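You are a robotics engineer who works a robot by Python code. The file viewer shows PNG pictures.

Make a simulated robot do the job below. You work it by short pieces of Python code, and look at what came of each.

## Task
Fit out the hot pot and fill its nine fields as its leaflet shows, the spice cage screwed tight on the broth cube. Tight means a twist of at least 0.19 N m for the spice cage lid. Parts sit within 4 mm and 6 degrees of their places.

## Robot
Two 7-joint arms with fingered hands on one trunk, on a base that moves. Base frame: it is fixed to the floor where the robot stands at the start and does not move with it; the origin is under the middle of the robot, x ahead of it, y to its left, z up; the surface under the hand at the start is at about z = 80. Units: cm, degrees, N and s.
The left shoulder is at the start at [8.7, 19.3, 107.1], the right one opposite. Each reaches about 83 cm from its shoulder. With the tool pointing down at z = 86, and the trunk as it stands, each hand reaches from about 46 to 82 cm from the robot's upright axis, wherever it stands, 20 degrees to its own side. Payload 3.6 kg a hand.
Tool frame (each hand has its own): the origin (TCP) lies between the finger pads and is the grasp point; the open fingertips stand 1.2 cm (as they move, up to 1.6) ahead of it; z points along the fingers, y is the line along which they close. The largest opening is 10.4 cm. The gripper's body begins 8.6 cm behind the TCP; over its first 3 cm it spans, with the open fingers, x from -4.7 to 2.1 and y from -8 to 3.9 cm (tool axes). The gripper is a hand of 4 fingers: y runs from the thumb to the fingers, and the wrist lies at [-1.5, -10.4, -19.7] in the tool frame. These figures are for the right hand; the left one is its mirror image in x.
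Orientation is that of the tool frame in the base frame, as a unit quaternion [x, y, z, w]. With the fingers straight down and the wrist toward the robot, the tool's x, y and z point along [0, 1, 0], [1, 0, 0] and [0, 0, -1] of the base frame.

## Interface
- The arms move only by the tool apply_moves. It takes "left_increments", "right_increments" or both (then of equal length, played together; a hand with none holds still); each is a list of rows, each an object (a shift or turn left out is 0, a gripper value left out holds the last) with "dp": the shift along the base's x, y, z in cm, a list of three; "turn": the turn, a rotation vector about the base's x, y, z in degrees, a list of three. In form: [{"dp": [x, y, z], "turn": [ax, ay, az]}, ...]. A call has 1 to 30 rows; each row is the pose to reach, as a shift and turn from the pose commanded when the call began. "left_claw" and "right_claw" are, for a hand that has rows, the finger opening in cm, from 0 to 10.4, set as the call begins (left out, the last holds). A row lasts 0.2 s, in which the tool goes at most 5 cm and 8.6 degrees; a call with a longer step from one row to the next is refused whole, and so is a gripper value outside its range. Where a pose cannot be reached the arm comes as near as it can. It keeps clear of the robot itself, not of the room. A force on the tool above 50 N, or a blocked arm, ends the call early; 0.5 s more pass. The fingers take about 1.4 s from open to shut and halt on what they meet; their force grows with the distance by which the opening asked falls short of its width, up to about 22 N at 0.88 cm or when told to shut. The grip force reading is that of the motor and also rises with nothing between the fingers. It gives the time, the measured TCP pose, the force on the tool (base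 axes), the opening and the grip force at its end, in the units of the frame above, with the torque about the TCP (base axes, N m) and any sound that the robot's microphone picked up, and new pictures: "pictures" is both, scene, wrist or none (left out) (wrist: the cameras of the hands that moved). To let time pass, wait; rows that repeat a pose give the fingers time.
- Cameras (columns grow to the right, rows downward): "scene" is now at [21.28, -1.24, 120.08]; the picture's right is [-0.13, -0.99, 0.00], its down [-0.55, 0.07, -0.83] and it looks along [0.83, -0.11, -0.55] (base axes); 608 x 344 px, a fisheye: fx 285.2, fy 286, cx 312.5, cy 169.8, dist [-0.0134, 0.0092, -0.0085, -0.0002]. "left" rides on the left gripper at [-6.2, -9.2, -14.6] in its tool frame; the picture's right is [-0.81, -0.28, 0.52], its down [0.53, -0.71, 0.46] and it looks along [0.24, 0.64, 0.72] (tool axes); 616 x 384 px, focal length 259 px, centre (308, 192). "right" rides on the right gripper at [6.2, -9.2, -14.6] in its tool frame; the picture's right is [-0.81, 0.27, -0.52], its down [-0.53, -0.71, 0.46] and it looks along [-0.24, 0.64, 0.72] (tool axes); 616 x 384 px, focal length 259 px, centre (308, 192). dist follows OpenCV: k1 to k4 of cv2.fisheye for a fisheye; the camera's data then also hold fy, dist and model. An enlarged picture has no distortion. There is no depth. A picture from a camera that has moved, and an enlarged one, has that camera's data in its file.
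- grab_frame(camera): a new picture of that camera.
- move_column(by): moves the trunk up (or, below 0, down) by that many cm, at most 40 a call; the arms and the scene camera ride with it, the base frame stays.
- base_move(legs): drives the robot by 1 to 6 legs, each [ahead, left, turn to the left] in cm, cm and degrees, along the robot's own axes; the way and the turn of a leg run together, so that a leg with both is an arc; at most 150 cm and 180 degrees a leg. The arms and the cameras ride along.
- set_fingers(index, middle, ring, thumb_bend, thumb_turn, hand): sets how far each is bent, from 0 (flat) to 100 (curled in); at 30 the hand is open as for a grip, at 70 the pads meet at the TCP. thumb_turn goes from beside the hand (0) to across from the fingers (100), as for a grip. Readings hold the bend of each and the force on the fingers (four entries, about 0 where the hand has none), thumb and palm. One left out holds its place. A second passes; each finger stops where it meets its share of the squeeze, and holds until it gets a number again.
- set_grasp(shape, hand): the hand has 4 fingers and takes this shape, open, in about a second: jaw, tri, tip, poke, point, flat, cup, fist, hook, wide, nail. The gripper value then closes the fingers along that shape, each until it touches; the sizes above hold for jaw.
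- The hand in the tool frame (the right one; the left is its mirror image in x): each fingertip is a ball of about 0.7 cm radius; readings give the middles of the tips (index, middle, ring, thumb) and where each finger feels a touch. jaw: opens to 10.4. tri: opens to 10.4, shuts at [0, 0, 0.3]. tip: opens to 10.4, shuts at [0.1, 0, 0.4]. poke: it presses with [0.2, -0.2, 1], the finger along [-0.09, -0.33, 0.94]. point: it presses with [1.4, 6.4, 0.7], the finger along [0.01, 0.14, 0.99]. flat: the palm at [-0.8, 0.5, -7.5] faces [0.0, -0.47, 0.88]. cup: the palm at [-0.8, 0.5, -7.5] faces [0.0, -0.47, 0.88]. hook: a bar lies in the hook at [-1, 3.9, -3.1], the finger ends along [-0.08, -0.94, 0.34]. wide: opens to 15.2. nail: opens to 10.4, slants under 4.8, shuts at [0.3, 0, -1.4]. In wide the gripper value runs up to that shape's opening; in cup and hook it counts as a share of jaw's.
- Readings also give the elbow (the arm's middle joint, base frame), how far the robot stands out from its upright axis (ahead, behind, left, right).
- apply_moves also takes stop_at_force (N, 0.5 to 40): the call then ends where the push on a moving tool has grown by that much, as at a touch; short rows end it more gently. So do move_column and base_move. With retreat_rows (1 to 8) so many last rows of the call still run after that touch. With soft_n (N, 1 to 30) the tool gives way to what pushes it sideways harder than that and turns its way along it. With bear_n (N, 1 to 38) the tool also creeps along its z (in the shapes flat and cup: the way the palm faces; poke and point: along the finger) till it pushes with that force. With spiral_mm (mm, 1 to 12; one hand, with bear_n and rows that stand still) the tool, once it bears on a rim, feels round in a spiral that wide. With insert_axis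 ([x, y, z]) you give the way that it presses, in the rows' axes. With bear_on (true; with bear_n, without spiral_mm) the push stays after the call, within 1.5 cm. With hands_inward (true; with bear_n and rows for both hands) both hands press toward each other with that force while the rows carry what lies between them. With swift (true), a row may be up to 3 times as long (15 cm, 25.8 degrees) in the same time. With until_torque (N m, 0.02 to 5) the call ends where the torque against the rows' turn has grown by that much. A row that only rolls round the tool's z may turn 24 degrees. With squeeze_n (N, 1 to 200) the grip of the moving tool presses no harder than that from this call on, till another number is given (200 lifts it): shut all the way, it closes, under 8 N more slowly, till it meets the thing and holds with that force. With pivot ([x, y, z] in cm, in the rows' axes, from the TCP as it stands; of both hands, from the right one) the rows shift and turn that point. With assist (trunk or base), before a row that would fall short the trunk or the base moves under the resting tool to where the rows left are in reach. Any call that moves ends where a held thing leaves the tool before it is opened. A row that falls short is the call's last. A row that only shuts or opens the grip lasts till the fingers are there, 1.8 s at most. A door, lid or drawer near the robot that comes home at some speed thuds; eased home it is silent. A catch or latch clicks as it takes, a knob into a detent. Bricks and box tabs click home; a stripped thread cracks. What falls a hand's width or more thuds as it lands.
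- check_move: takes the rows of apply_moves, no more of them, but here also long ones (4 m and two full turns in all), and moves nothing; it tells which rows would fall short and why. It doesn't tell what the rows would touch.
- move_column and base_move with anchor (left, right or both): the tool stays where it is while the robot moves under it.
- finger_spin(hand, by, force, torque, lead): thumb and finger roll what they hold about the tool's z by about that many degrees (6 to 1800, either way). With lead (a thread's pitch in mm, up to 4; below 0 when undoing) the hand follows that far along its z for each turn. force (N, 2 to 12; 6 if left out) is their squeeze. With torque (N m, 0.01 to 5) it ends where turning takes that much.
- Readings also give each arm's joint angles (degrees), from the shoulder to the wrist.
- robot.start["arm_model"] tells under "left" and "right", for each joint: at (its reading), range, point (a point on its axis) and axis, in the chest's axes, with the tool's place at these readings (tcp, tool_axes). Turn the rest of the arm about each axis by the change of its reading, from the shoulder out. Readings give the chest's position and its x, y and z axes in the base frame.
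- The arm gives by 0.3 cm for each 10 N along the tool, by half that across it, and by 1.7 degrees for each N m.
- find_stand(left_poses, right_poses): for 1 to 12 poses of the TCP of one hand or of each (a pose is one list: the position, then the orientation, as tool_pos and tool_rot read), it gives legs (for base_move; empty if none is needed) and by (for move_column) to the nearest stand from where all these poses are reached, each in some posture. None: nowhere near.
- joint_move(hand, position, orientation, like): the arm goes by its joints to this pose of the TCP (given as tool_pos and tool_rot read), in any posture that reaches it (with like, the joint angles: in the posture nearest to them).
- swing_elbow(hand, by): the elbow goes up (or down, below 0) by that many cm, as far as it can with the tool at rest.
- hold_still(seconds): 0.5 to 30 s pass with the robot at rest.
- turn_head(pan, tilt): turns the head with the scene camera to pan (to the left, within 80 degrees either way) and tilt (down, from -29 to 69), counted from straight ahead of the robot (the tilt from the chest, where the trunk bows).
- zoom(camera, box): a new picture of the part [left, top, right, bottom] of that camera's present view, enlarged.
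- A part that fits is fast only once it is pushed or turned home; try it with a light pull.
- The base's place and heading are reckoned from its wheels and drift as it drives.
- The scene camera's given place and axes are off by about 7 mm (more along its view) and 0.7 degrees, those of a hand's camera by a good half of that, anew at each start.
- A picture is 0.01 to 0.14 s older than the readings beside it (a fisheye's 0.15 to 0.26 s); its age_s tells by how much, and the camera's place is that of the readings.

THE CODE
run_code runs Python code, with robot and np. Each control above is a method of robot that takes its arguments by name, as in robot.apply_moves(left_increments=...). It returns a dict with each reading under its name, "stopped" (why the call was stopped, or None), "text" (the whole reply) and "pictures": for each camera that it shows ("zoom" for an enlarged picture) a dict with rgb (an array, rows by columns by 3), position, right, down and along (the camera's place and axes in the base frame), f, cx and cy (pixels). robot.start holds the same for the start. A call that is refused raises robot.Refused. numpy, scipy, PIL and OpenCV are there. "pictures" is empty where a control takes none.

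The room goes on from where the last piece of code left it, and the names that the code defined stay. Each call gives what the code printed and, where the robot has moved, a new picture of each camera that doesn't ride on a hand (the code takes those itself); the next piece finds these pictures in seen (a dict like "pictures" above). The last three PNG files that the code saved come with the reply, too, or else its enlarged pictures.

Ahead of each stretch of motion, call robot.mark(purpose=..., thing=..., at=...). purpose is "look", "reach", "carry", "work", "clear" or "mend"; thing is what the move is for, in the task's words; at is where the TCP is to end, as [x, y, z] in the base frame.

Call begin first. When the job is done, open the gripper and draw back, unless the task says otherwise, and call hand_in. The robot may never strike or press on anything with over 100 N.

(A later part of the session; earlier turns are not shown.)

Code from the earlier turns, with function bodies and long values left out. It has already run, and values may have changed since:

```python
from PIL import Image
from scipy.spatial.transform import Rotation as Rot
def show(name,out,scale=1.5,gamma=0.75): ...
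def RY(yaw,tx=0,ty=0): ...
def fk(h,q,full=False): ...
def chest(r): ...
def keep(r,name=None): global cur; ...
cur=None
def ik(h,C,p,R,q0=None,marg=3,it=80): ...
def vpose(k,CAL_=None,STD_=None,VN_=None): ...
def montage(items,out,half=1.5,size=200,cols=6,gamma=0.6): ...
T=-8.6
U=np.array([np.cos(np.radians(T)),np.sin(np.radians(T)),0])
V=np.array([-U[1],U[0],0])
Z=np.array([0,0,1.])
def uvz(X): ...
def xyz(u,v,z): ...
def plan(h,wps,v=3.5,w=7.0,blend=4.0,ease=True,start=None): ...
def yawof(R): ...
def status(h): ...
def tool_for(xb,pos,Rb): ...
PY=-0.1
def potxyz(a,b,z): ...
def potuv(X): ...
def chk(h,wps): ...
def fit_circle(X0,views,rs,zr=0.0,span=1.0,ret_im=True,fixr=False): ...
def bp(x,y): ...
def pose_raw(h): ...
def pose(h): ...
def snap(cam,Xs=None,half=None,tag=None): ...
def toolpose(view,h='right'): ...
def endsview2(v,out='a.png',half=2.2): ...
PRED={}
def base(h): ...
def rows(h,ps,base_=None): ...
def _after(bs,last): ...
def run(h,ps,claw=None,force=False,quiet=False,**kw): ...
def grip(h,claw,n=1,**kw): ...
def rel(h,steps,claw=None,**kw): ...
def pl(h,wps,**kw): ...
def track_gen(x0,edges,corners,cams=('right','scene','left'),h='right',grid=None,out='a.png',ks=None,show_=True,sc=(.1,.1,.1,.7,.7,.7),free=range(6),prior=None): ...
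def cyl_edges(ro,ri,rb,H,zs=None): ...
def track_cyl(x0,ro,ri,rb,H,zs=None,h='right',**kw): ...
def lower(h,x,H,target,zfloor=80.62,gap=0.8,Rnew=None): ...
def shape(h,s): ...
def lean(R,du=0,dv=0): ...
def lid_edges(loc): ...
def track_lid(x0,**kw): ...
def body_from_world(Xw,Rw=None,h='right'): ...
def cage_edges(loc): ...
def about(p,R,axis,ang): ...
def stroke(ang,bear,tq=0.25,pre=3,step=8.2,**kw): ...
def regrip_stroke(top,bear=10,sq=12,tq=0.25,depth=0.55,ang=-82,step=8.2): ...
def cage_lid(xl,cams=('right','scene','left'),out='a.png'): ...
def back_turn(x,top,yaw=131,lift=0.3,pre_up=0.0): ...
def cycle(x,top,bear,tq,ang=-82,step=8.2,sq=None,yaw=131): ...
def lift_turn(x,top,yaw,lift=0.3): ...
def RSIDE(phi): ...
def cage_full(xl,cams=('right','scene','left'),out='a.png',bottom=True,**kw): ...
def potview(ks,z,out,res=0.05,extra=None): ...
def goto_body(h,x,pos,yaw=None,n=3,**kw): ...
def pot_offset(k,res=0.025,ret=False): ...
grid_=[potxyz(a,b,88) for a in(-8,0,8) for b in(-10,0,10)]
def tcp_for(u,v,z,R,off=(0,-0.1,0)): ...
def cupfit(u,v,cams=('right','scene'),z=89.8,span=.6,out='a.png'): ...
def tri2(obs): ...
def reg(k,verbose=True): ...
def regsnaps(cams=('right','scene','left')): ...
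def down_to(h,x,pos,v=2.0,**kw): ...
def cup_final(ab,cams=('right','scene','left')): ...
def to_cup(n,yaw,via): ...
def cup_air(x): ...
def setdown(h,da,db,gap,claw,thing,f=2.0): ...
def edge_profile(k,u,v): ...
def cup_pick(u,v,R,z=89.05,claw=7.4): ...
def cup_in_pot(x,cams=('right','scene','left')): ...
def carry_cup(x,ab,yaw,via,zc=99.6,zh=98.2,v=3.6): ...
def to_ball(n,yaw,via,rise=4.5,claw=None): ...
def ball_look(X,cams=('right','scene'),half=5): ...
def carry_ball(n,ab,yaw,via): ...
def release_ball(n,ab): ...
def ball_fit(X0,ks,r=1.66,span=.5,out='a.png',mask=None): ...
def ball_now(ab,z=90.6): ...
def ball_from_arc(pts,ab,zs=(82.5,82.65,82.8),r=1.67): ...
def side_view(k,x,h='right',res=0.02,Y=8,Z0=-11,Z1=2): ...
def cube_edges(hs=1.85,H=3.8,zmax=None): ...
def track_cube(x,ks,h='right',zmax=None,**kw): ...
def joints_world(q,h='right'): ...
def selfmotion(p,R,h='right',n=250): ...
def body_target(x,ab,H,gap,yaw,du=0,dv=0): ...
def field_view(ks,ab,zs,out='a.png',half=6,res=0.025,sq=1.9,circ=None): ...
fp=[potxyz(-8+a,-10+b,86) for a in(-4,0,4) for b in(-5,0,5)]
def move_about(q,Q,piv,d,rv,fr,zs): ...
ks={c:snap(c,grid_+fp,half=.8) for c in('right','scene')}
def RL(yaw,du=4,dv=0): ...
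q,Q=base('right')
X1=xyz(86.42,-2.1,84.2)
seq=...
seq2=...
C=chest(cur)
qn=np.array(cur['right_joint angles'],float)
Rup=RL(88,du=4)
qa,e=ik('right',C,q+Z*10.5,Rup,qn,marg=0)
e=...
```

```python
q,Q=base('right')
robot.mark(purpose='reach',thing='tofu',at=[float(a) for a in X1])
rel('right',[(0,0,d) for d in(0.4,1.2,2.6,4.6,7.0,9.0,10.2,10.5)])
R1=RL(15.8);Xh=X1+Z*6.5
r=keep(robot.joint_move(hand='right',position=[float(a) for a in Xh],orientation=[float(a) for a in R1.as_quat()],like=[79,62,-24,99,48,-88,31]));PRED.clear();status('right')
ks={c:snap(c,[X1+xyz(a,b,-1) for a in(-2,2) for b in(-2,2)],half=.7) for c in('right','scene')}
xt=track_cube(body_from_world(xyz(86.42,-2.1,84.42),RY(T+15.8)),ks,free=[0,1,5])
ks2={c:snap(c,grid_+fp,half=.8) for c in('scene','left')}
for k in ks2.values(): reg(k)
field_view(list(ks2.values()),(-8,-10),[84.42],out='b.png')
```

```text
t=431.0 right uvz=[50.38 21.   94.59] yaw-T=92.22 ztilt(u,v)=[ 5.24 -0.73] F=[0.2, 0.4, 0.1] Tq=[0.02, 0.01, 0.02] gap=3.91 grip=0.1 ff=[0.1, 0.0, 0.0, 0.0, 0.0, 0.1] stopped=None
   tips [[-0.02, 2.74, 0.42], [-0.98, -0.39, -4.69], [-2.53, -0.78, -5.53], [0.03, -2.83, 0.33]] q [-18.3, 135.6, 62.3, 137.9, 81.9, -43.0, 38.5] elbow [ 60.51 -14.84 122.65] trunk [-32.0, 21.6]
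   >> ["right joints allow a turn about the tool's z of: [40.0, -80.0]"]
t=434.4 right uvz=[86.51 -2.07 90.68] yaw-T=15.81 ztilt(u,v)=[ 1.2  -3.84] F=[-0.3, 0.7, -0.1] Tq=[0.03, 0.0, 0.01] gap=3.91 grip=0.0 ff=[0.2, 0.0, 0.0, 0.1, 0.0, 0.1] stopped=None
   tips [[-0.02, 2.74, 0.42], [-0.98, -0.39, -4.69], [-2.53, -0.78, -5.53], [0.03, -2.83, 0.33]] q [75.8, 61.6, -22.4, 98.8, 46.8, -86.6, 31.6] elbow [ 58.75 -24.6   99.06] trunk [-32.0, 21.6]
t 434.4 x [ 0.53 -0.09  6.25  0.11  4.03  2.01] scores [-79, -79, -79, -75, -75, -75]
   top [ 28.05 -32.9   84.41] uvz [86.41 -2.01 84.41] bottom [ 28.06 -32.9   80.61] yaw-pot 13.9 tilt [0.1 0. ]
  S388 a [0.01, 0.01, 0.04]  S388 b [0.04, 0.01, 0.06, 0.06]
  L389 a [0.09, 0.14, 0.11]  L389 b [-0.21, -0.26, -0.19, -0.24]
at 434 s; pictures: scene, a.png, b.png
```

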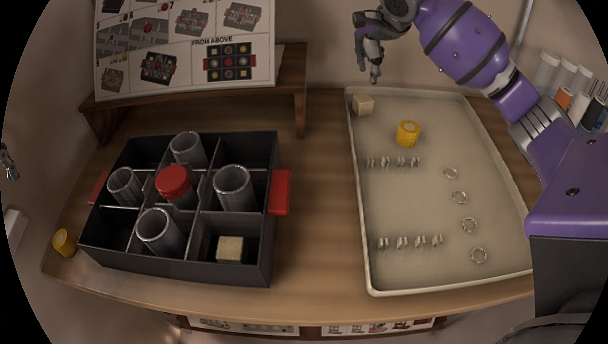

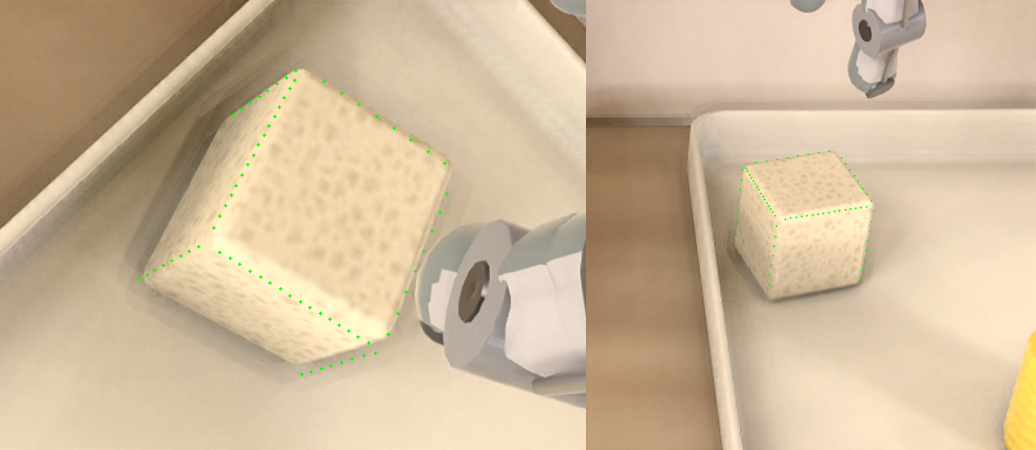

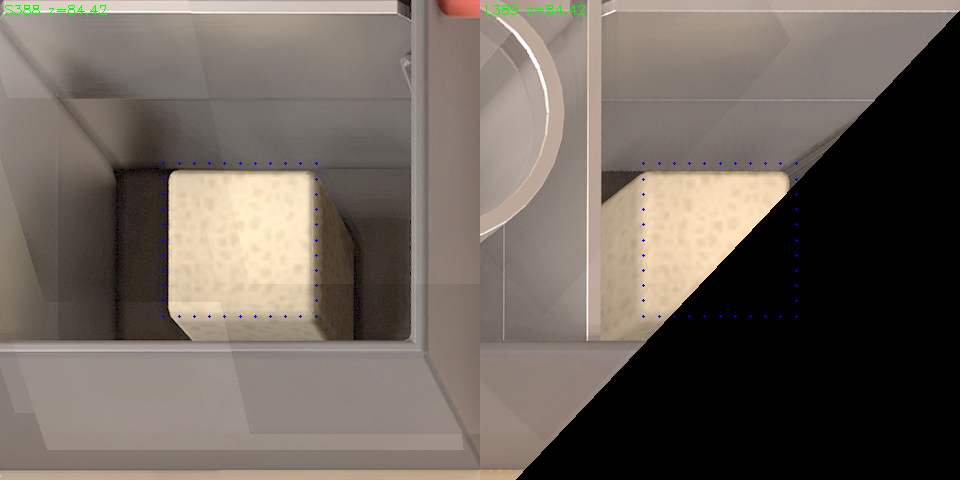

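```python
R1=RL(15.3);X=xyz(86.41,-2.05,83.8)-R1.apply([0.02,-0.08,0.37])
run('right',pl('right',[(X+Z*2.5,R1),(X,R1)],v=1.6,blend=1.5),claw=5.2,quiet=True);print(uvz(pose('right')[0]),uvz(X))
grip('right',0,n=1,squeeze_n=7)
assert 2.9<cur['right_finger_gap']<3.9
xt=body_from_world(xyz(86.41,-2.05,84.42),RY(T+15.3));print(xt)
q,Q=base('right')
tp,tR=tool_for(xt,potxyz(8,10,93.5),RY(T+PY+90))
robot.mark(purpose='carry',thing='tofu',at=[float(a) for a in tp-Z*(93.5-84.42)])
wps=[(q+Z*6,Q),(xyz(72,4,95),RL(48)),(xyz(66.8,22,96),RL(78)),(tp+Z*2.9-V*2,tR),(tp,tR)]
ps=pl('right',wps,v=3.5,w=6.5,blend=4);print(len(ps),[np.round(potuv(p_[0]),1).tolist() for p_ in ps[-12:]])
run('right',ps)
ks=regsnaps(('right','left'))
xt=track_cube(xt,ks,prior=np.array([.4,.3,.15,2,4,4]))
```

```text
[86.32 -2.09 84.2 ] [86.49 -2.02 84.17]
t=437.7 right uvz=[86.32 -2.07 84.21] yaw-T=15.40 ztilt(u,v)=[ 1.21 -3.85] F=[-0.1, 0.5, 0.6] Tq=[-0.03, -0.03, -0.05] gap=3.29 grip=6.8 ff=[6.7, 0.0, 0.0, 0.1, 6.5, 0.0] stopped=None
   tips [[0.08, 2.31, 0.35], [-0.94, -0.29, -5.15], [-2.53, -0.7, -5.84], [0.01, -2.52, 0.29]] q [66.8, 60.9, -22.8, 98.1, 42.8, -78.1, 34.5] elbow [ 56.84 -25.41  96.94] trunk [-32.0, 21.6]
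   >> ['left_mean force: [0.03, 0.06, 0.03]', 'right_mean force: [0.33, 0.08, 0.12]', 'right_touch: [[0.02, 1.75, 0.45], -, -, [-0.01, -1.96, 0.31]]', "right joints allow a turn about the tool's z of: [60.0, -100.0]"]
[-0.02  0.1  -0.21  0.15  4.04  0.09]
20 [[12.1, -21.6, 95.3], [11.2, -18.4, 95.5], [10.2, -15.2, 95.6], [9.3, -12.1, 95.8], [8.5, -8.8, 96.0], [8.3, -5.5, 96.0], [8.2, -2.2, 96.1], [8.2, 1.1, 96.1], [8.1, 4.5, 96.1], [8.0, 7.7, 95.7], [8.0, 9.3, 94.1], [8.0, 9.9, 93.3]]
t=442.2 right uvz=[66.45 40.71 93.24] yaw-T=89.77 ztilt(u,v)=[ 3.92 -0.07] F=[0.2, -0.4, 0.4] Tq=[-0.01, 0.01, -0.03] gap=3.19 grip=6.8 ff=[6.6, 0.1, 0.1, 0.1, 6.5, 0.0] stopped=None
   tips [[0.03, 2.34, 0.39], [-0.89, -0.23, -5.8], [-2.64, -0.5, -6.51], [0.01, -2.52, 0.29]] q [104.3, 9.1, -47.2, 72.2, 58.7, -81.6, -10.2] elbow [ 59.45   4.87 100.76] trunk [-32.0, 21.6]
   >> ['right_touch: [[-0.04, 1.74, 0.43], -, -, [-0.09, -2.05, 0.3]]', "right joints allow a turn about the tool's z of: [120.0, -40.0]"]
  R390 a [0.04, 0.04]  R390 b [-0.04, -0.06]
  L391 a [0.09, 0.14, 0.11]  L391 b [-0.21, -0.26, -0.19, -0.24]
t 442.2 x [-0.03 -0.05 -0.13  0.5   4.77 -0.63] scores [-123, -123, -123, -123, -123, -122]
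   top [ 8.05  9.73 93.37] uvz [66.47 40.66 93.37] bottom [ 7.99  9.69 89.57] yaw-pot 90.5 tilt [-0.8 -0.6]
at 442 s; pictures: scene, a.png
```

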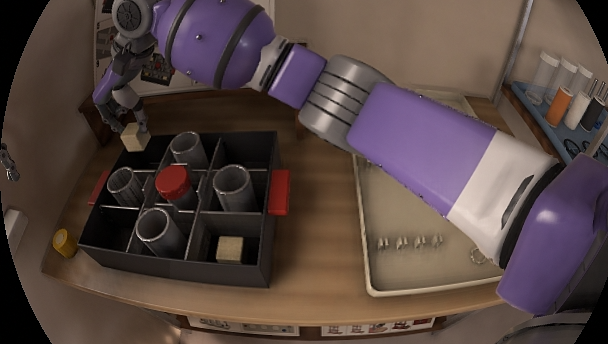

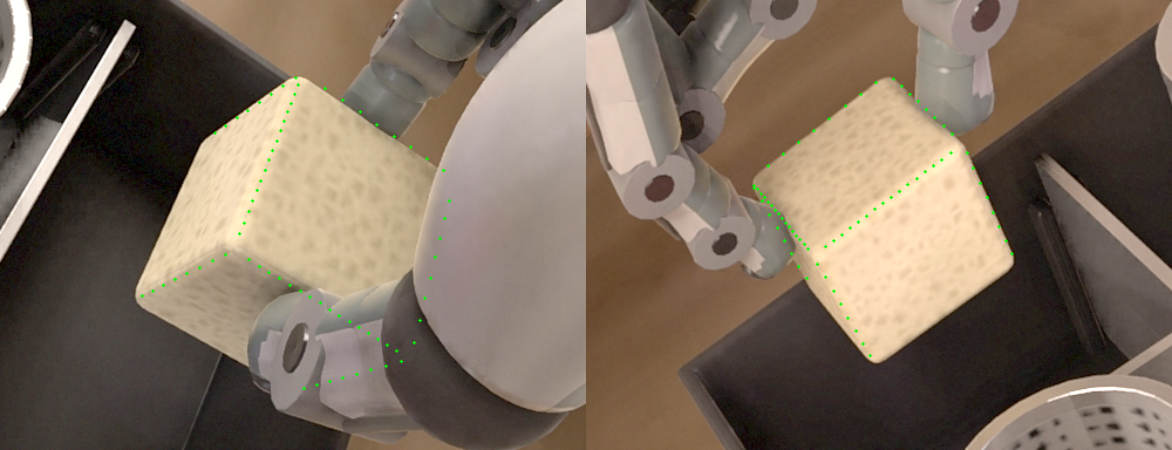

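```python
q,Q=base('right');print(potuv(q))
d=potxyz(8.0,10.07,84.27+0.4)-q
n=17;fr=np.linspace(0,1,n+1)[1:]
run('right',[(q+d*[min(1,3*s),min(1,3*s),s],Rot.from_euler('z',-0.4*min(1,3*s),degrees=True)*Q) for s in fr],stop_at_force=2.5)
def fpts(ab): return [potxyz(ab[0]+a,ab[1]+b,86) for a in(-4,0,4) for b in(-5,0,5)]
ks={c:snap(c,grid_+fpts((8,10)),half=.8) for c in('right','scene','left')}
for k in ks.values(): reg(k)
field_view(list(ks.values()),(8,10),[87.2,pose('right')[0][2]+0.15])
```

```text
[ 8.01  9.87 93.27]
t=446.0 right uvz=[66.34 41.09 84.67] yaw-T=89.80 ztilt(u,v)=[ 4.   -0.01] F=[-0.6, -0.7, -1.1] Tq=[0.02, -0.01, 0.0] gap=3.19 grip=7.3 ff=[6.5, 0.0, 0.1, 0.0, 6.5, 0.1] stopped=None
   tips [[0.03, 2.34, 0.39], [-0.92, -0.11, -5.83], [-2.68, -0.39, -6.62], [0.01, -2.52, 0.29]] q [95.7, 9.5, -49.5, 71.5, 54.6, -73.2, -13.0] elbow [58.41  3.89 96.  ] trunk [-32.0, 21.6]
   >> ['right_touch: [[-0.04, 1.79, 0.38], -, -, [0.04, -1.97, 0.28]]', "right joints allow a turn about the tool's z of: [120.0, -40.0]"]
  R392 a [-0.09, -0.09]  R392 b [0.06]
  S393 a [0.01, 0.01]  S393 b [0.04, 0.04, 0.06, 0.06]
  L394 a [0.09, 0.14, 0.11]  L394 b [-0.21, -0.26, -0.19, -0.24]
at 446 s; pictures: scene, a.png
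```

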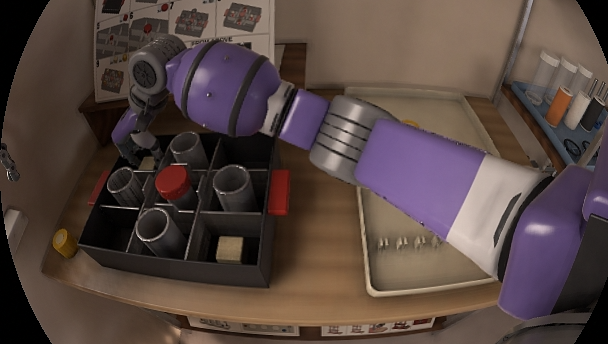

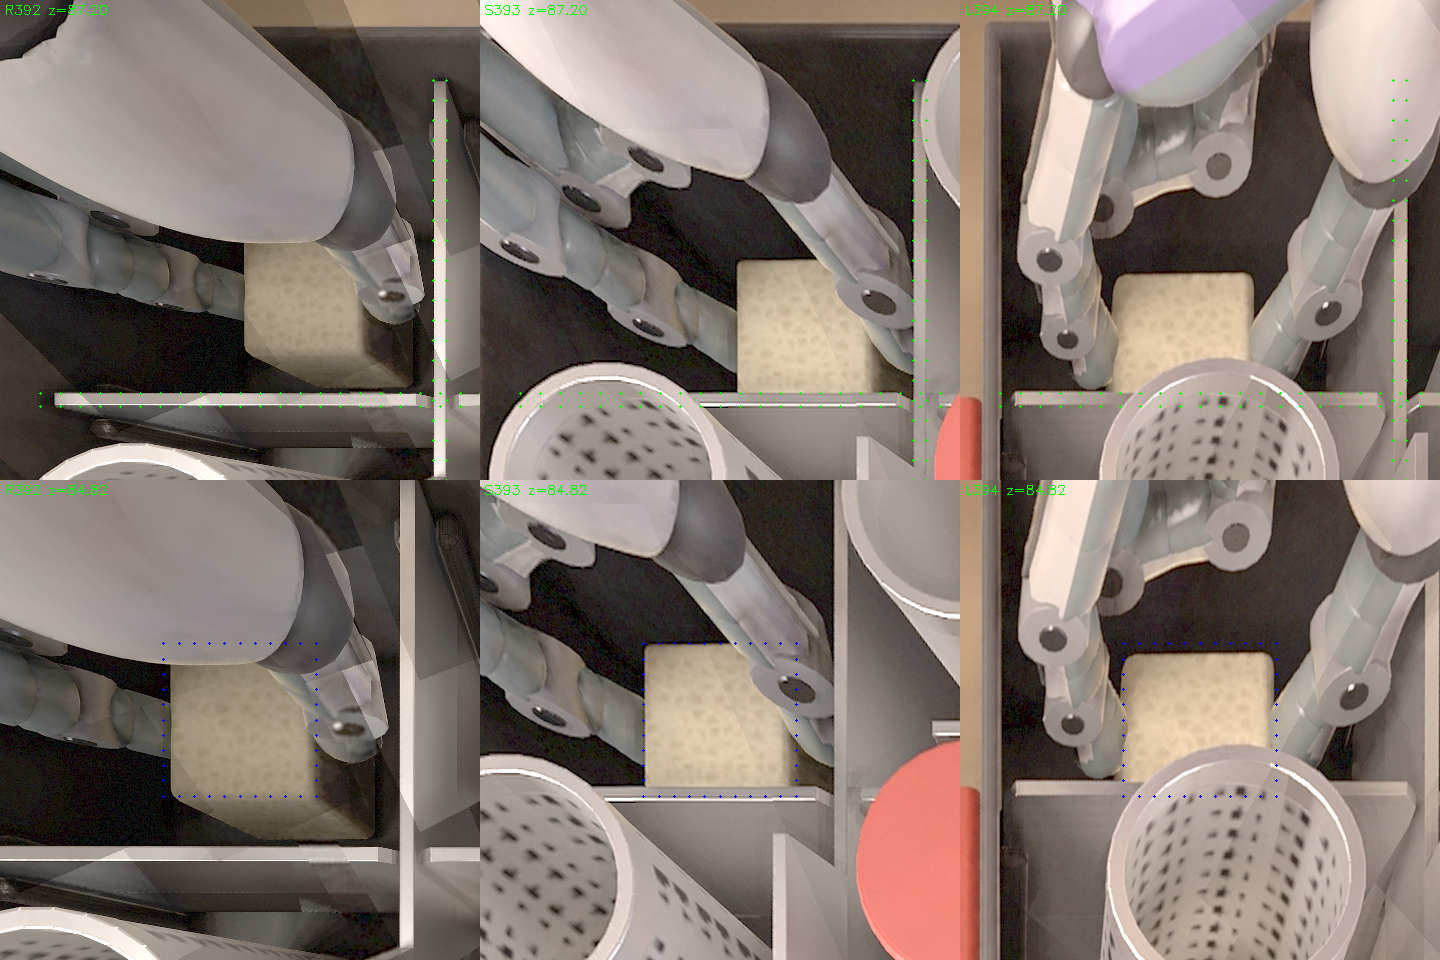

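```python
setdown('right',0.06,0.0,0.42,4.0,'tofu')
ks={c:snap(c,grid_+fpts((8,10)),half=.8) for c in('right','scene','left')}
for k in ks.values(): reg(k)
field_view(list(ks.values()),(8,10),[87.2,84.42])
```

```text
t=447.9 right uvz=[66.52 41.1  84.29] yaw-T=89.81 ztilt(u,v)=[3.95 0.04] F=[0.6, -0.7, 0.9] Tq=[-0.01, 0.01, 0.0] gap=3.15 grip=6.5 ff=[6.9, 0.1, 0.0, 0.1, 6.9, 0.0] stopped=stopped in row 7 (right hand): the force on the tool changed by as much as was asked; the commanded pose now lies on the row's line, as far along as the tool got
   tips [[0.03, 2.34, 0.39], [-0.92, -0.11, -5.83], [-2.68, -0.39, -6.62], [0.01, -2.52, 0.29]] q [95.3, 9.5, -49.5, 71.2, 54.5, -72.8, -13.4] elbow [58.63  3.93 96.21] trunk [-32.0, 21.6]
   >> ['right_touch: [[-0.03, 1.85, 0.46], -, -, [0.01, -2.0, 0.22]]', "right joints allow a turn about the tool's z of: [120.0, -40.0]", "stopped in row 7 (right hand): the force on the tool changed by as much as was asked; the commanded pose now lies on the row's line, as far along as the tool got"]
t=449.2 right uvz=[66.53 41.11 84.28] yaw-T=89.80 ztilt(u,v)=[3.95 0.01] F=[0.2, 0.4, 0.0] Tq=[-0.03, 0.0, 0.02] gap=3.92 grip=0.1 ff=[0.0, 0.0, 0.1, 0.1, 0.0, 0.1] stopped=None
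   tips [[0.02, 2.78, 0.45], [-0.83, -0.29, -5.21], [-2.46, -0.52, -5.95], [-0.05, -2.8, 0.26]] q [95.3, 9.5, -49.6, 71.1, 54.5, -72.8, -13.4] elbow [58.39  4.19 96.14] trunk [-32.0, 21.6]
   >> ['left_mean force: [0.02, -0.27, -0.03]', 'right_mean force: [-0.03, 0.04, 0.16]', "right joints allow a turn about the tool's z of: [120.0, -40.0]"]
  R395 a [-0.01, 0.04]  R395 b [0.09]
  S396 a [0.01, 0.01]  S396 b [0.04, 0.01, 0.06, 0.04]
  L397 a [0.09, 0.11, 0.11]  L397 b [-0.21, -0.26, -0.19, -0.24]
at 449 s; pictures: scene, a.png
```

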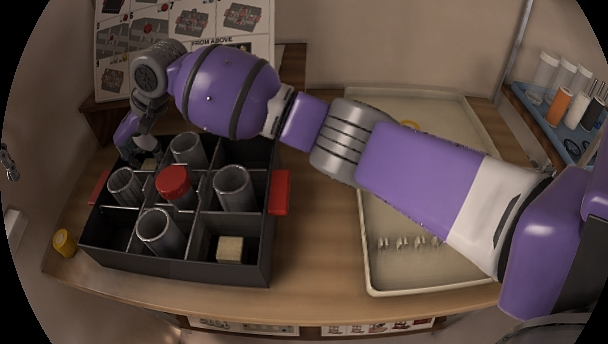

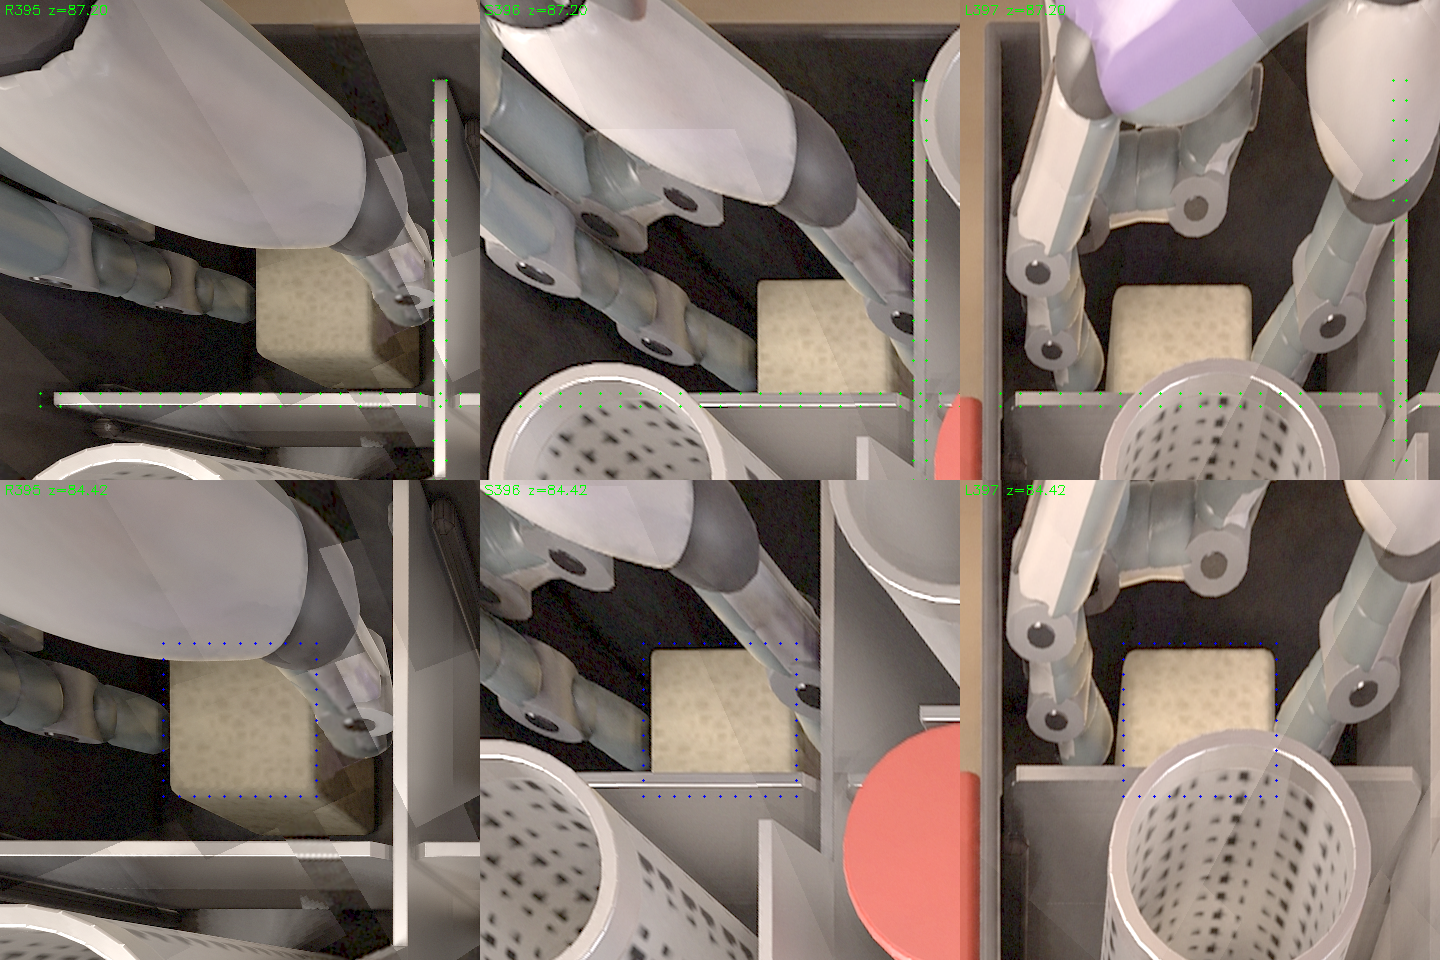

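```python
q,Q=base('right');Rk=RL(80);Xk=xyz(76.37,-10.19,83.95)-Rk.apply([0.02,-0.1,0.37])
robot.mark(purpose='reach',thing='corn',at=[float(a) for a in Xk])
ps=[(q+Z*d,Q) for d in(0.4,1.4,3.2)]+plan('right',[(q+Z*10,Q),(xyz(68.5,8,94.5),RL(84)),(Xk+Z*7.5+V*1.5-U*.5,Rk),(Xk+Z*3.5,Rk)],start=(q+Z*3.2,Q),v=4.0,w=7,blend=4)
print(len(ps),[np.round(potuv(p_[0]),1).tolist() for p_ in ps[:9]])
run('right',ps)
def corn_fit(X,ks,span=.5,out='a.png'):
    ims=[];res=[]
    for k in ks:
        x,im,s=fit_circle(uvz(X),[k],[1.19,2.19],span=span,fixr=True);ims+=im;res.append(xyz(*x[:3]));print(k,x[:3],potuv(res[-1]),s)
    Image.fromarray(np.hstack(ims)).save(out);return np.mean(res,0)
Xc1=corn_fit(xyz(76.37,-10.19,84.6),[snap(c,[xyz(76.37,-10.19,84)],half=.8) for c in('right','scene')])
```

```text
20 [[8.1, 10.2, 84.7], [8.1, 10.2, 85.7], [8.1, 10.2, 87.5], [8.1, 10.2, 89.5], [8.1, 9.9, 93.4], [8.3, 6.3, 94.3], [8.6, 2.4, 94.3], [8.8, -1.6, 94.4], [9.1, -5.6, 94.4]]
t=453.6 right uvz=[ 76.35 -10.38  87.65] yaw-T=79.82 ztilt(u,v)=[ 3.91 -0.74] F=[0.7, -0.4, 0.2] Tq=[0.01, 0.01, 0.01] gap=3.91 grip=0.0 ff=[0.0, 0.0, 0.0, 0.0, 0.0, 0.0] stopped=None
   tips [[0.02, 2.78, 0.45], [-0.91, -0.48, -4.78], [-2.49, -0.68, -5.59], [-0.05, -2.8, 0.26]] q [28.6, 65.7, 26.2, 99.8, 92.0, -84.7, -45.4] elbow [ 50.39 -32.3   97.17] trunk [-32.0, 21.6]
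   >> ["right joints allow a turn about the tool's z of: [120.0, -140.0]"]
R398 [ 76.32 -10.36  84.6 ] [ 17.98 -41.27  84.6 ] -143
S399 [ 76.38 -10.21  84.6 ] [ 18.04 -41.12  84.6 ] -158
at 454 s; pictures: scene, a.png
```

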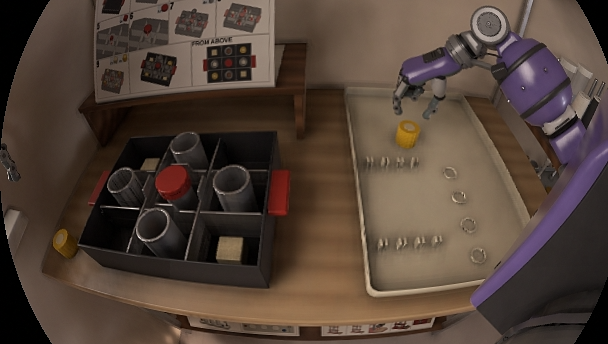

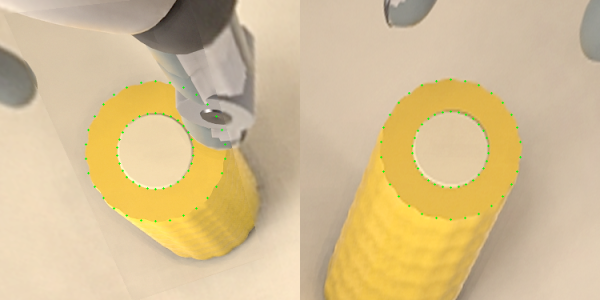

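```python
X=xyz(76.34,-10.31,83.97)-Rk.apply([0.0,-0.08,0.37])
run('right',pl('right',[(X+Z*2.0,Rk),(X,Rk)],v=1.2,blend=1.2),claw=5.8,quiet=True);print(uvz(pose('right')[0]),uvz(X))
grip('right',0,n=1,squeeze_n=7)
assert 3.4<cur['right_finger_gap']<4.5
xk=body_from_world(xyz(76.34,-10.31,84.6),RY(T+80));print(xk)
q,Q=base('right')
tp,tR=tool_for(xk,potxyz(8,-10,93.6),RY(T+PY+94))
robot.mark(purpose='carry',thing='corn',at=[float(a) for a in tp-Z*(93.6-84.6)])
wps=[(q+Z*7,Q),(xyz(70,6,96),RL(88)),(tp+Z*2.8-V*2+U*.4,tR),(tp,tR)]
print(chk('right',wps+[(tp-Z*9,tR)]))
ps=pl('right',wps,v=3.4,w=6.5,blend=4);print(len(ps),[np.round(potuv(p_[0]),1).tolist() for p_ in ps[-10:]])
run('right',ps)
def track_corn(x,ks,h='right',zs=None,**kw):
    return track_cyl(x,2.19,1.19,2.19,3.95,zs=zs,h=h,ks=ks,grid=[.2,.2,.1,2,4,0],prior=np.array([.4,.3,.15,2,4,4]),**kw)
xk=track_corn(xk,regsnaps(('right','left')))
```

```text
[ 76.2  -10.29  84.28] [ 76.33 -10.23  84.34]
t=456.6 right uvz=[ 76.31 -10.27  84.29] yaw-T=79.88 ztilt(u,v)=[ 3.91 -0.86] F=[0.8, -0.1, -1.5] Tq=[-0.03, 0.0, 0.07] gap=3.78 grip=7.5 ff=[6.7, 0.0, 0.0, 0.0, 6.9, 0.0] stopped=None
   tips [[0.01, 2.59, 0.42], [-0.75, -0.41, -5.21], [-2.51, -0.68, -5.96], [0.05, -2.86, 0.31]] q [26.4, 62.5, 25.1, 99.4, 89.3, -82.1, -48.1] elbow [ 49.56 -32.37  95.55] trunk [-32.0, 21.6]
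   >> ['left_mean force: [-0.22, 0.19, 0.06]', 'right_mean force: [-0.24, 0.07, 0.02]', 'right_touch: [[-0.17, 2.12, 0.42], -, -, [-0.09, -2.43, 0.3]]', "right joints allow a turn about the tool's z of: [120.0, -140.0]"]
[-0.06 -0.04 -0.31 -0.16  4.01 -0.12]
every row is in reach
14 [[15.0, -33.7, 93.5], [13.9, -30.7, 94.3], [12.7, -27.8, 95.2], [11.7, -24.8, 95.9], [10.8, -21.6, 96.0], [10.0, -18.4, 96.0], [9.2, -15.3, 96.1], [8.4, -12.1, 95.7], [8.1, -10.5, 94.1], [8.0, -10.0, 93.3]]
t=459.8 right uvz=[66.25 21.04 93.21] yaw-T=93.65 ztilt(u,v)=[3.97 0.09] F=[0.8, 0.5, -0.3] Tq=[0.0, 0.0, 0.02] gap=3.77 grip=7.3 ff=[6.7, 0.1, 0.1, 0.1, 6.7, 0.0] stopped=None
   tips [[0.01, 2.59, 0.42], [-0.83, -0.28, -5.83], [-2.49, -0.51, -6.5], [0.05, -2.86, 0.31]] q [89.1, 39.9, -35.2, 108.9, 74.5, -88.7, -10.3] elbow [ 61.58 -12.55  96.62] trunk [-32.0, 21.6]
   >> ['right_touch: [[-0.15, 2.12, 0.36], -, -, [-0.13, -2.35, 0.34]]', "right joints allow a turn about the tool's z of: [170.0, -160.0]"]
  R400 a [-0.06, -0.01, -0.09, -0.04]  R400 b [-0.14, -0.11]
  L401 a [0.09, 0.14, 0.11]  L401 b [-0.24, -0.26, -0.19, -0.24]
t 459.8 x [-0.29 -0.01 -0.29 -0.11  4.66 -0.12] scores [-126, -126, -126, -126, -126, -126]
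   top [ 8.12 -9.88 93.52] bottom [ 8.08 -9.89 89.57]
at 460 s; pictures: scene, a.png
```

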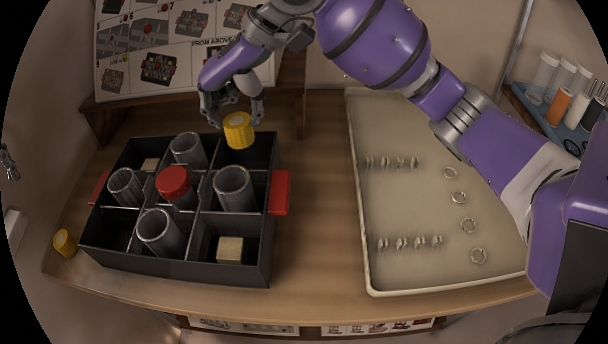

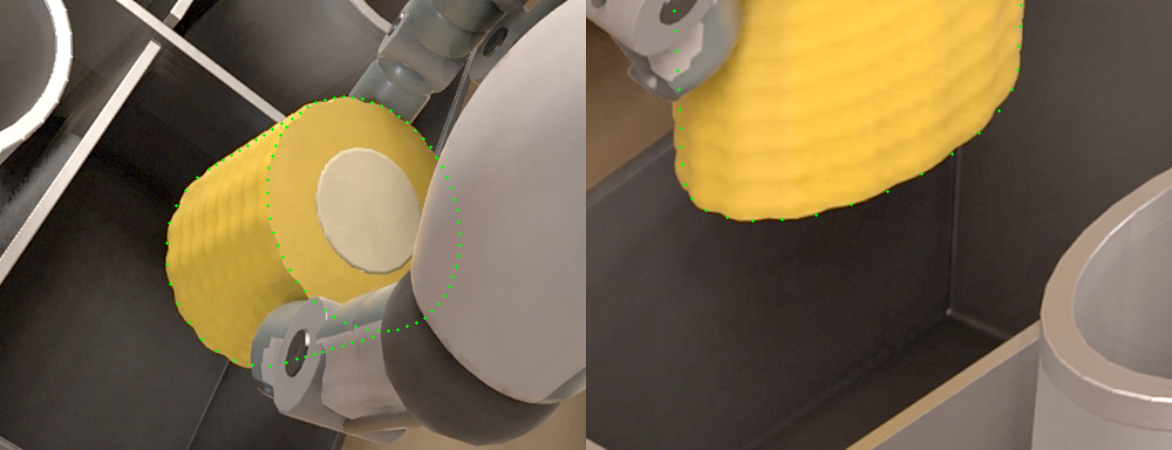

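```python
q,Q=base('right');print(potuv(q))
d=potxyz(7.78,-10.04,84.3+0.4)-q
n=17;fr=np.linspace(0,1,n+1)[1:]
run('right',[(q+d*[min(1,3*s),min(1,3*s),s],Q) for s in fr],stop_at_force=2.5)
ks={c:snap(c,grid_+fpts((8,-10)),half=.8) for c in('right','scene','left')}
for k in ks.values(): reg(k)
zt=pose('right')[0][2]+0.31
field_view(list(ks.values()),(8,-10),[87.2,zt],circ=[1.19,2.19])
corn_fit(potxyz(8,-10,zt),[ks['right'],ks['scene']],out='b.png');
```

```text
[ 7.93 -9.94 93.26]
t=463.7 right uvz=[66.37 20.97 84.87] yaw-T=93.65 ztilt(u,v)=[4.03 0.3 ] F=[0.4, -0.2, -0.4] Tq=[0.02, -0.01, 0.0] gap=3.77 grip=7.2 ff=[6.7, 0.0, 0.0, 0.2, 6.7, 0.0] stopped=None
   tips [[0.01, 2.59, 0.42], [-0.83, -0.28, -5.83], [-2.49, -0.51, -6.5], [0.05, -2.86, 0.31]] q [77.8, 41.7, -37.1, 109.5, 68.5, -79.1, -15.0] elbow [ 59.63 -15.08  93.14] trunk [-32.0, 21.6]
   >> ['right_touch: [[-0.12, 2.04, 0.46], -, -, [-0.14, -2.47, 0.27]]', "right joints allow a turn about the tool's z of: [80.0, -170.0]"]
  R402 a [0.09, 0.11, 0.11, 0.16]  R402 b [0.19, 0.19]
  S403 a [0.01, 0.01]  S403 b [0.04, 0.06, 0.06, 0.06]
  L404 a [0.09, 0.11]  L404 b [-0.21, -0.26, -0.19, -0.24]
R402 [66.47 20.66 85.18] [  8.07 -10.27  85.18] -132
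S403 [66.46 20.71 85.18] [  8.07 -10.21  85.18] -165
at 464 s; pictures: scene, a.png, b.png
```

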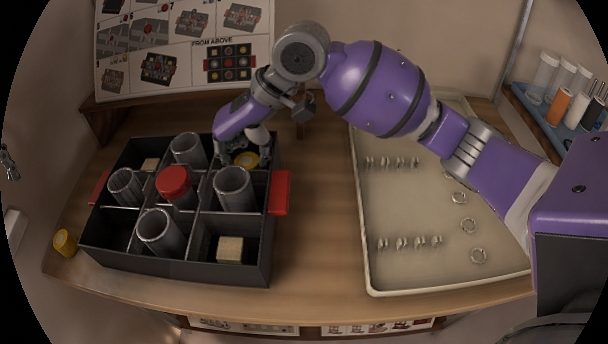

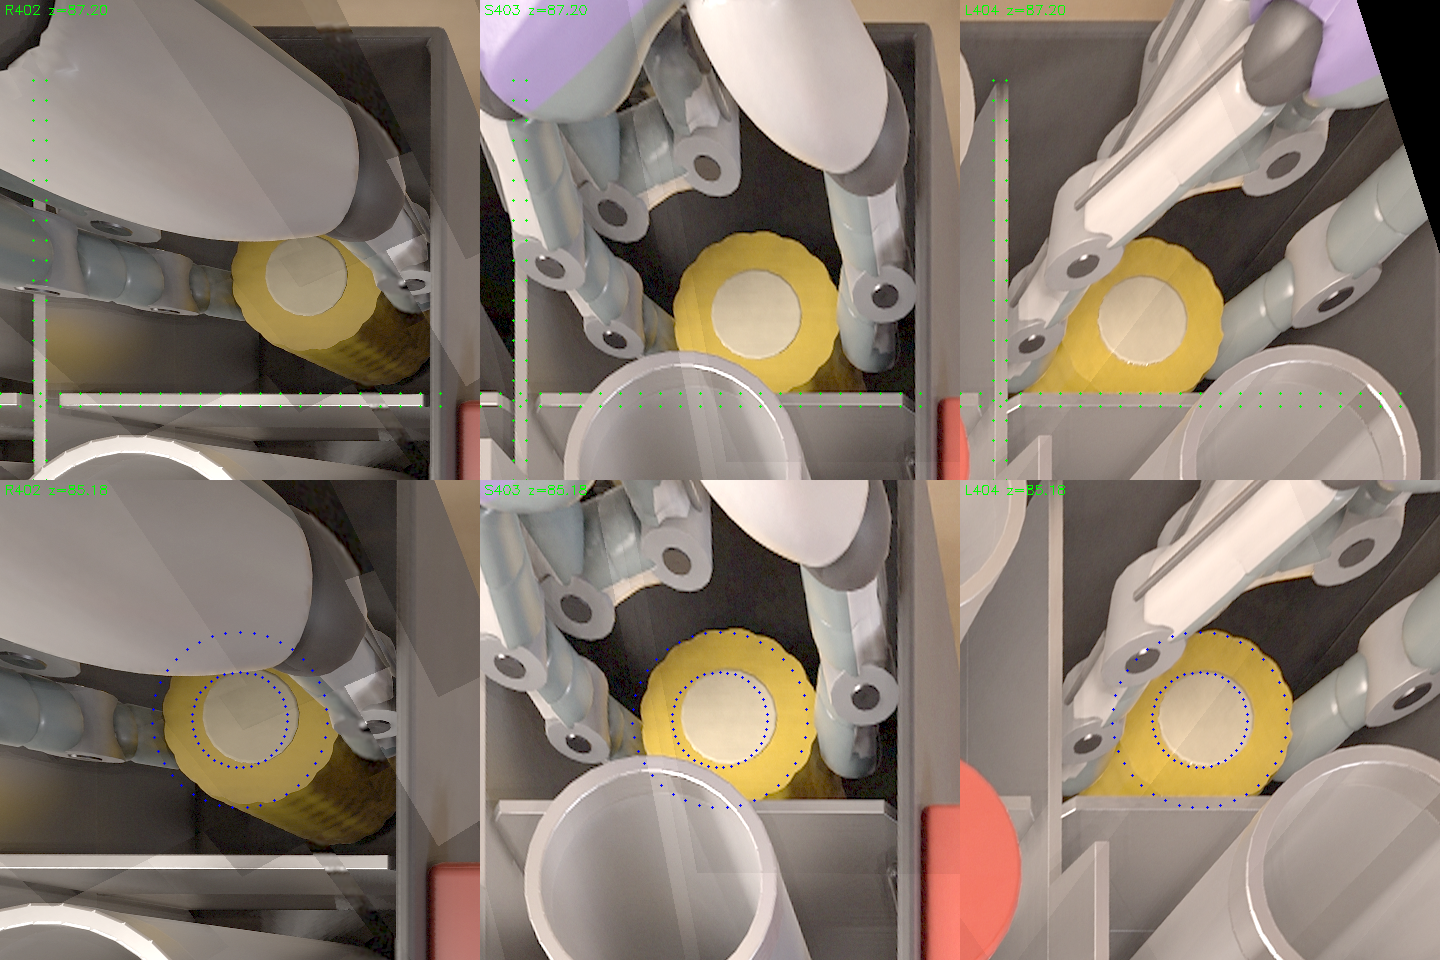

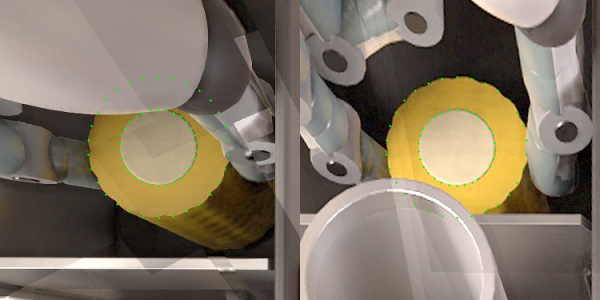

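```python
setdown('right',-0.04,0.2,0.52,4.45,'corn')
ks={c:snap(c,grid_+fpts((8,-10)),half=.8) for c in('right','scene','left')}
for k in ks.values(): reg(k)
corn_fit(potxyz(8,-10,84.6),list(ks.values()),out='b.png')
kl=snap('left',[xyz(u,v,z) for u in(42,48,54) for v,z in((57,83),(62,91),(64,85))])
ksn=snap('scene',[xyz(u,v,z) for u in(42,48,54) for v,z in((57,83),(62,91),(64,85))],half=.7)
show(kl,'a.png',scale=2);montage([('sill',xyz(47,60,88),k) for k in(kl,ksn,'S0','L0')],'c.png',half=12,size=400,cols=4)
```

```text
t=465.2 right uvz=[66.07 21.09 84.38] yaw-T=93.58 ztilt(u,v)=[4.09 0.31] F=[0.6, -1.6, 0.1] Tq=[0.05, 0.03, -0.01] gap=3.86 grip=7.0 ff=[6.8, 0.1, 0.1, 0.1, 7.1, 0.0] stopped=stopped in row 5 (right hand): the force on the tool changed by as much as was asked; the commanded pose now lies on the row's line, as far along as the tool got
   tips [[0.11, 2.57, 0.46], [-0.83, -0.28, -5.83], [-2.51, -0.43, -6.57], [-0.18, -3.02, 0.27]] q [77.3, 41.4, -37.4, 109.2, 67.9, -78.5, -15.1] elbow [ 59.09 -14.95  93.  ] trunk [-32.1, 21.5]
   >> ['right_touch: [[-0.11, 2.08, 0.36], -, -, [-0.29, -2.27, 0.36]]', "right joints allow a turn about the tool's z of: [80.0, -170.0]", "stopped in row 5 (right hand): the force on the tool changed by as much as was asked; the commanded pose now lies on the row's line, as far along as the tool got"]
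t=466.4 right uvz=[66.07 21.1  84.37] yaw-T=93.58 ztilt(u,v)=[4.09 0.28] F=[0.6, 0.3, 0.8] Tq=[0.02, -0.05, -0.01] gap=4.38 grip=0.0 ff=[0.0, 0.0, 0.0, 0.0, 0.0, 0.0] stopped=None
   tips [[0.0, 2.92, 0.42], [-0.73, -0.36, -5.46], [-2.42, -0.58, -6.13], [-0.08, -3.07, 0.28]] q [77.3, 41.4, -37.5, 109.2, 67.9, -78.5, -15.1] elbow [ 59.09 -14.95  93.  ] trunk [-32.1, 21.5]
   >> ['left_mean force: [0.03, 0.0, -0.13]', 'right_mean force: [0.1, -0.15, 0.34]', "right joints allow a turn about the tool's z of: [80.0, -170.0]"]
  R405 a [-0.14, -0.09, -0.11, -0.01]  R405 b [0.06, 0.11]
  S406 a [0.01, 0.01]  S406 b [0.04, 0.06, 0.06]
  L407 a [0.09, 0.11]  L407 b [-0.21, -0.26, -0.19, -0.24]
R405 [66.45 20.99 84.6 ] [ 8.06 -9.94 84.6 ] -138
S406 [66.48 20.98 84.6 ] [ 8.09 -9.94 84.6 ] -140
L407 [66.47 20.93 84.6 ] [ 8.07 -9.99 84.6 ] -134
at 466 s; pictures: scene, b.png, a.png, c.png
```

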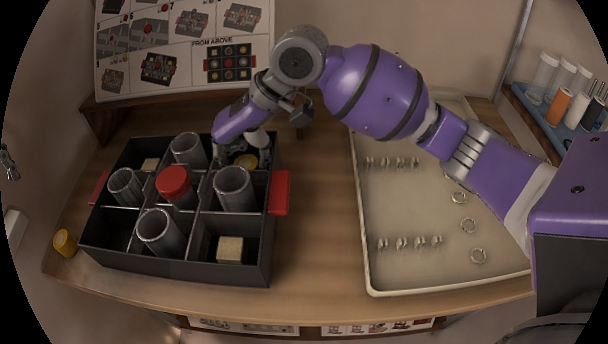

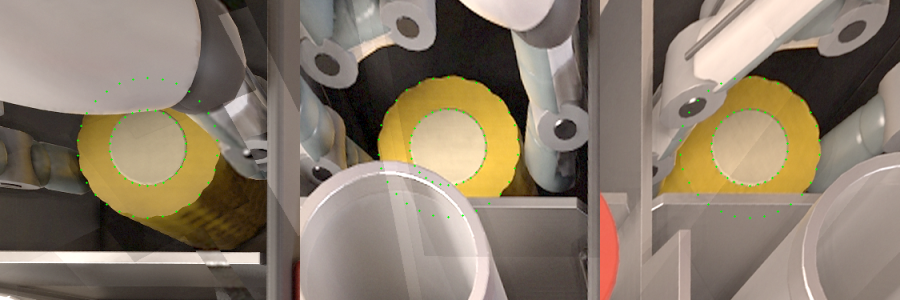

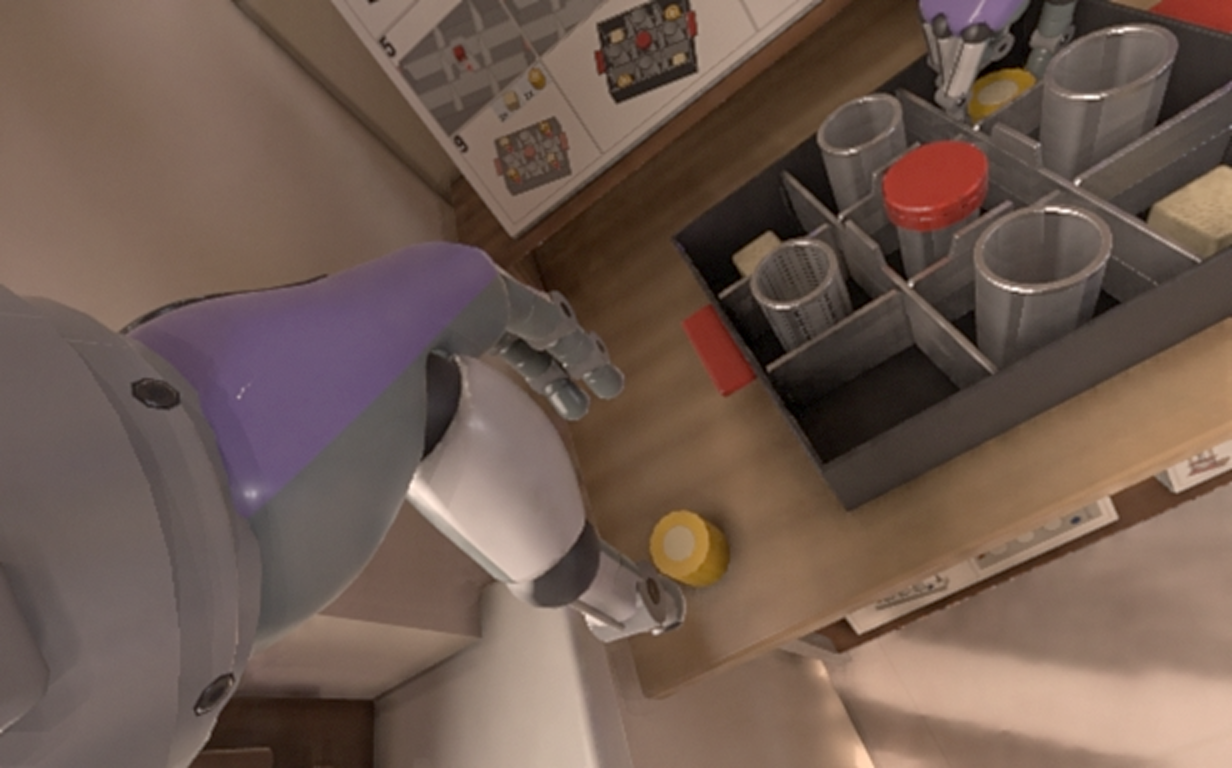

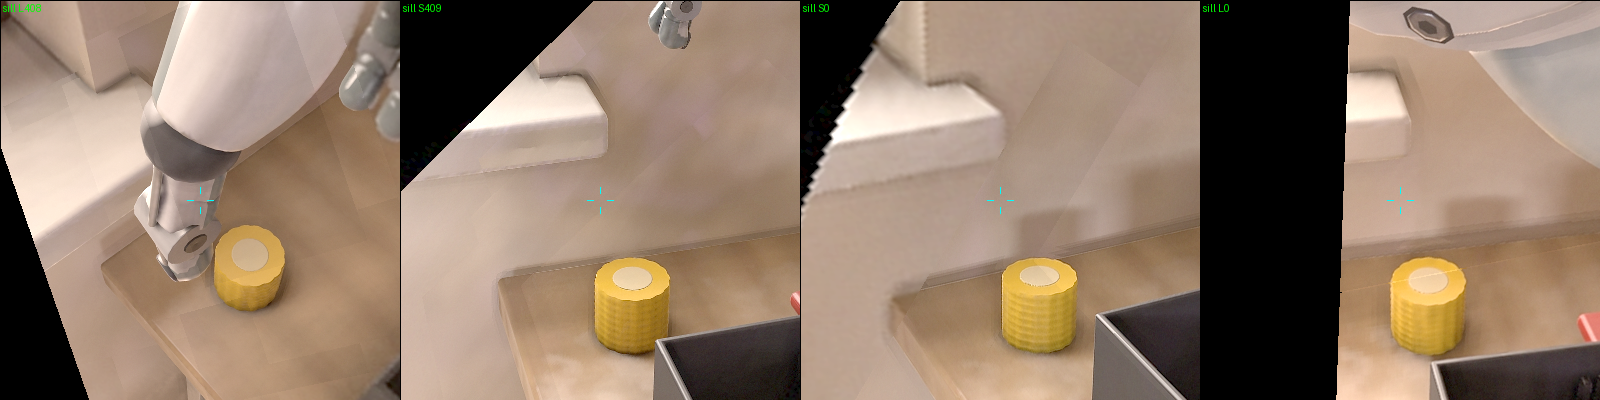

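```python
montage([('sill',xyz(47,61,91),k) for k in(kl,ksn,'S0','L0')],'c.png',half=9,size=600,cols=2)
print([(k,uvz(vpose(k)[0]).round(1)) for k in(kl,ksn,'S0','L0')])
Xc2=corn_fit(xyz(48.15,56.83,84.2),[kl,ksn],out='b.png')
```

```text
[('L408', array([ 34.3,  45.7, 117. ])), ('S409', array([ 33.2,   9. , 119.7])), ('S0', array([ 21. ,   2.4, 119.9])), ('L0', array([ 38.9,  13.8, 121.4]))]
L408 [48.28 56.63 84.2 ] [-10.17  25.68  84.2 ] -154
S409 [48.15 56.86 84.2 ] [-10.3  25.9  84.2] -160
at 466 s; pictures: c.png, b.png
```

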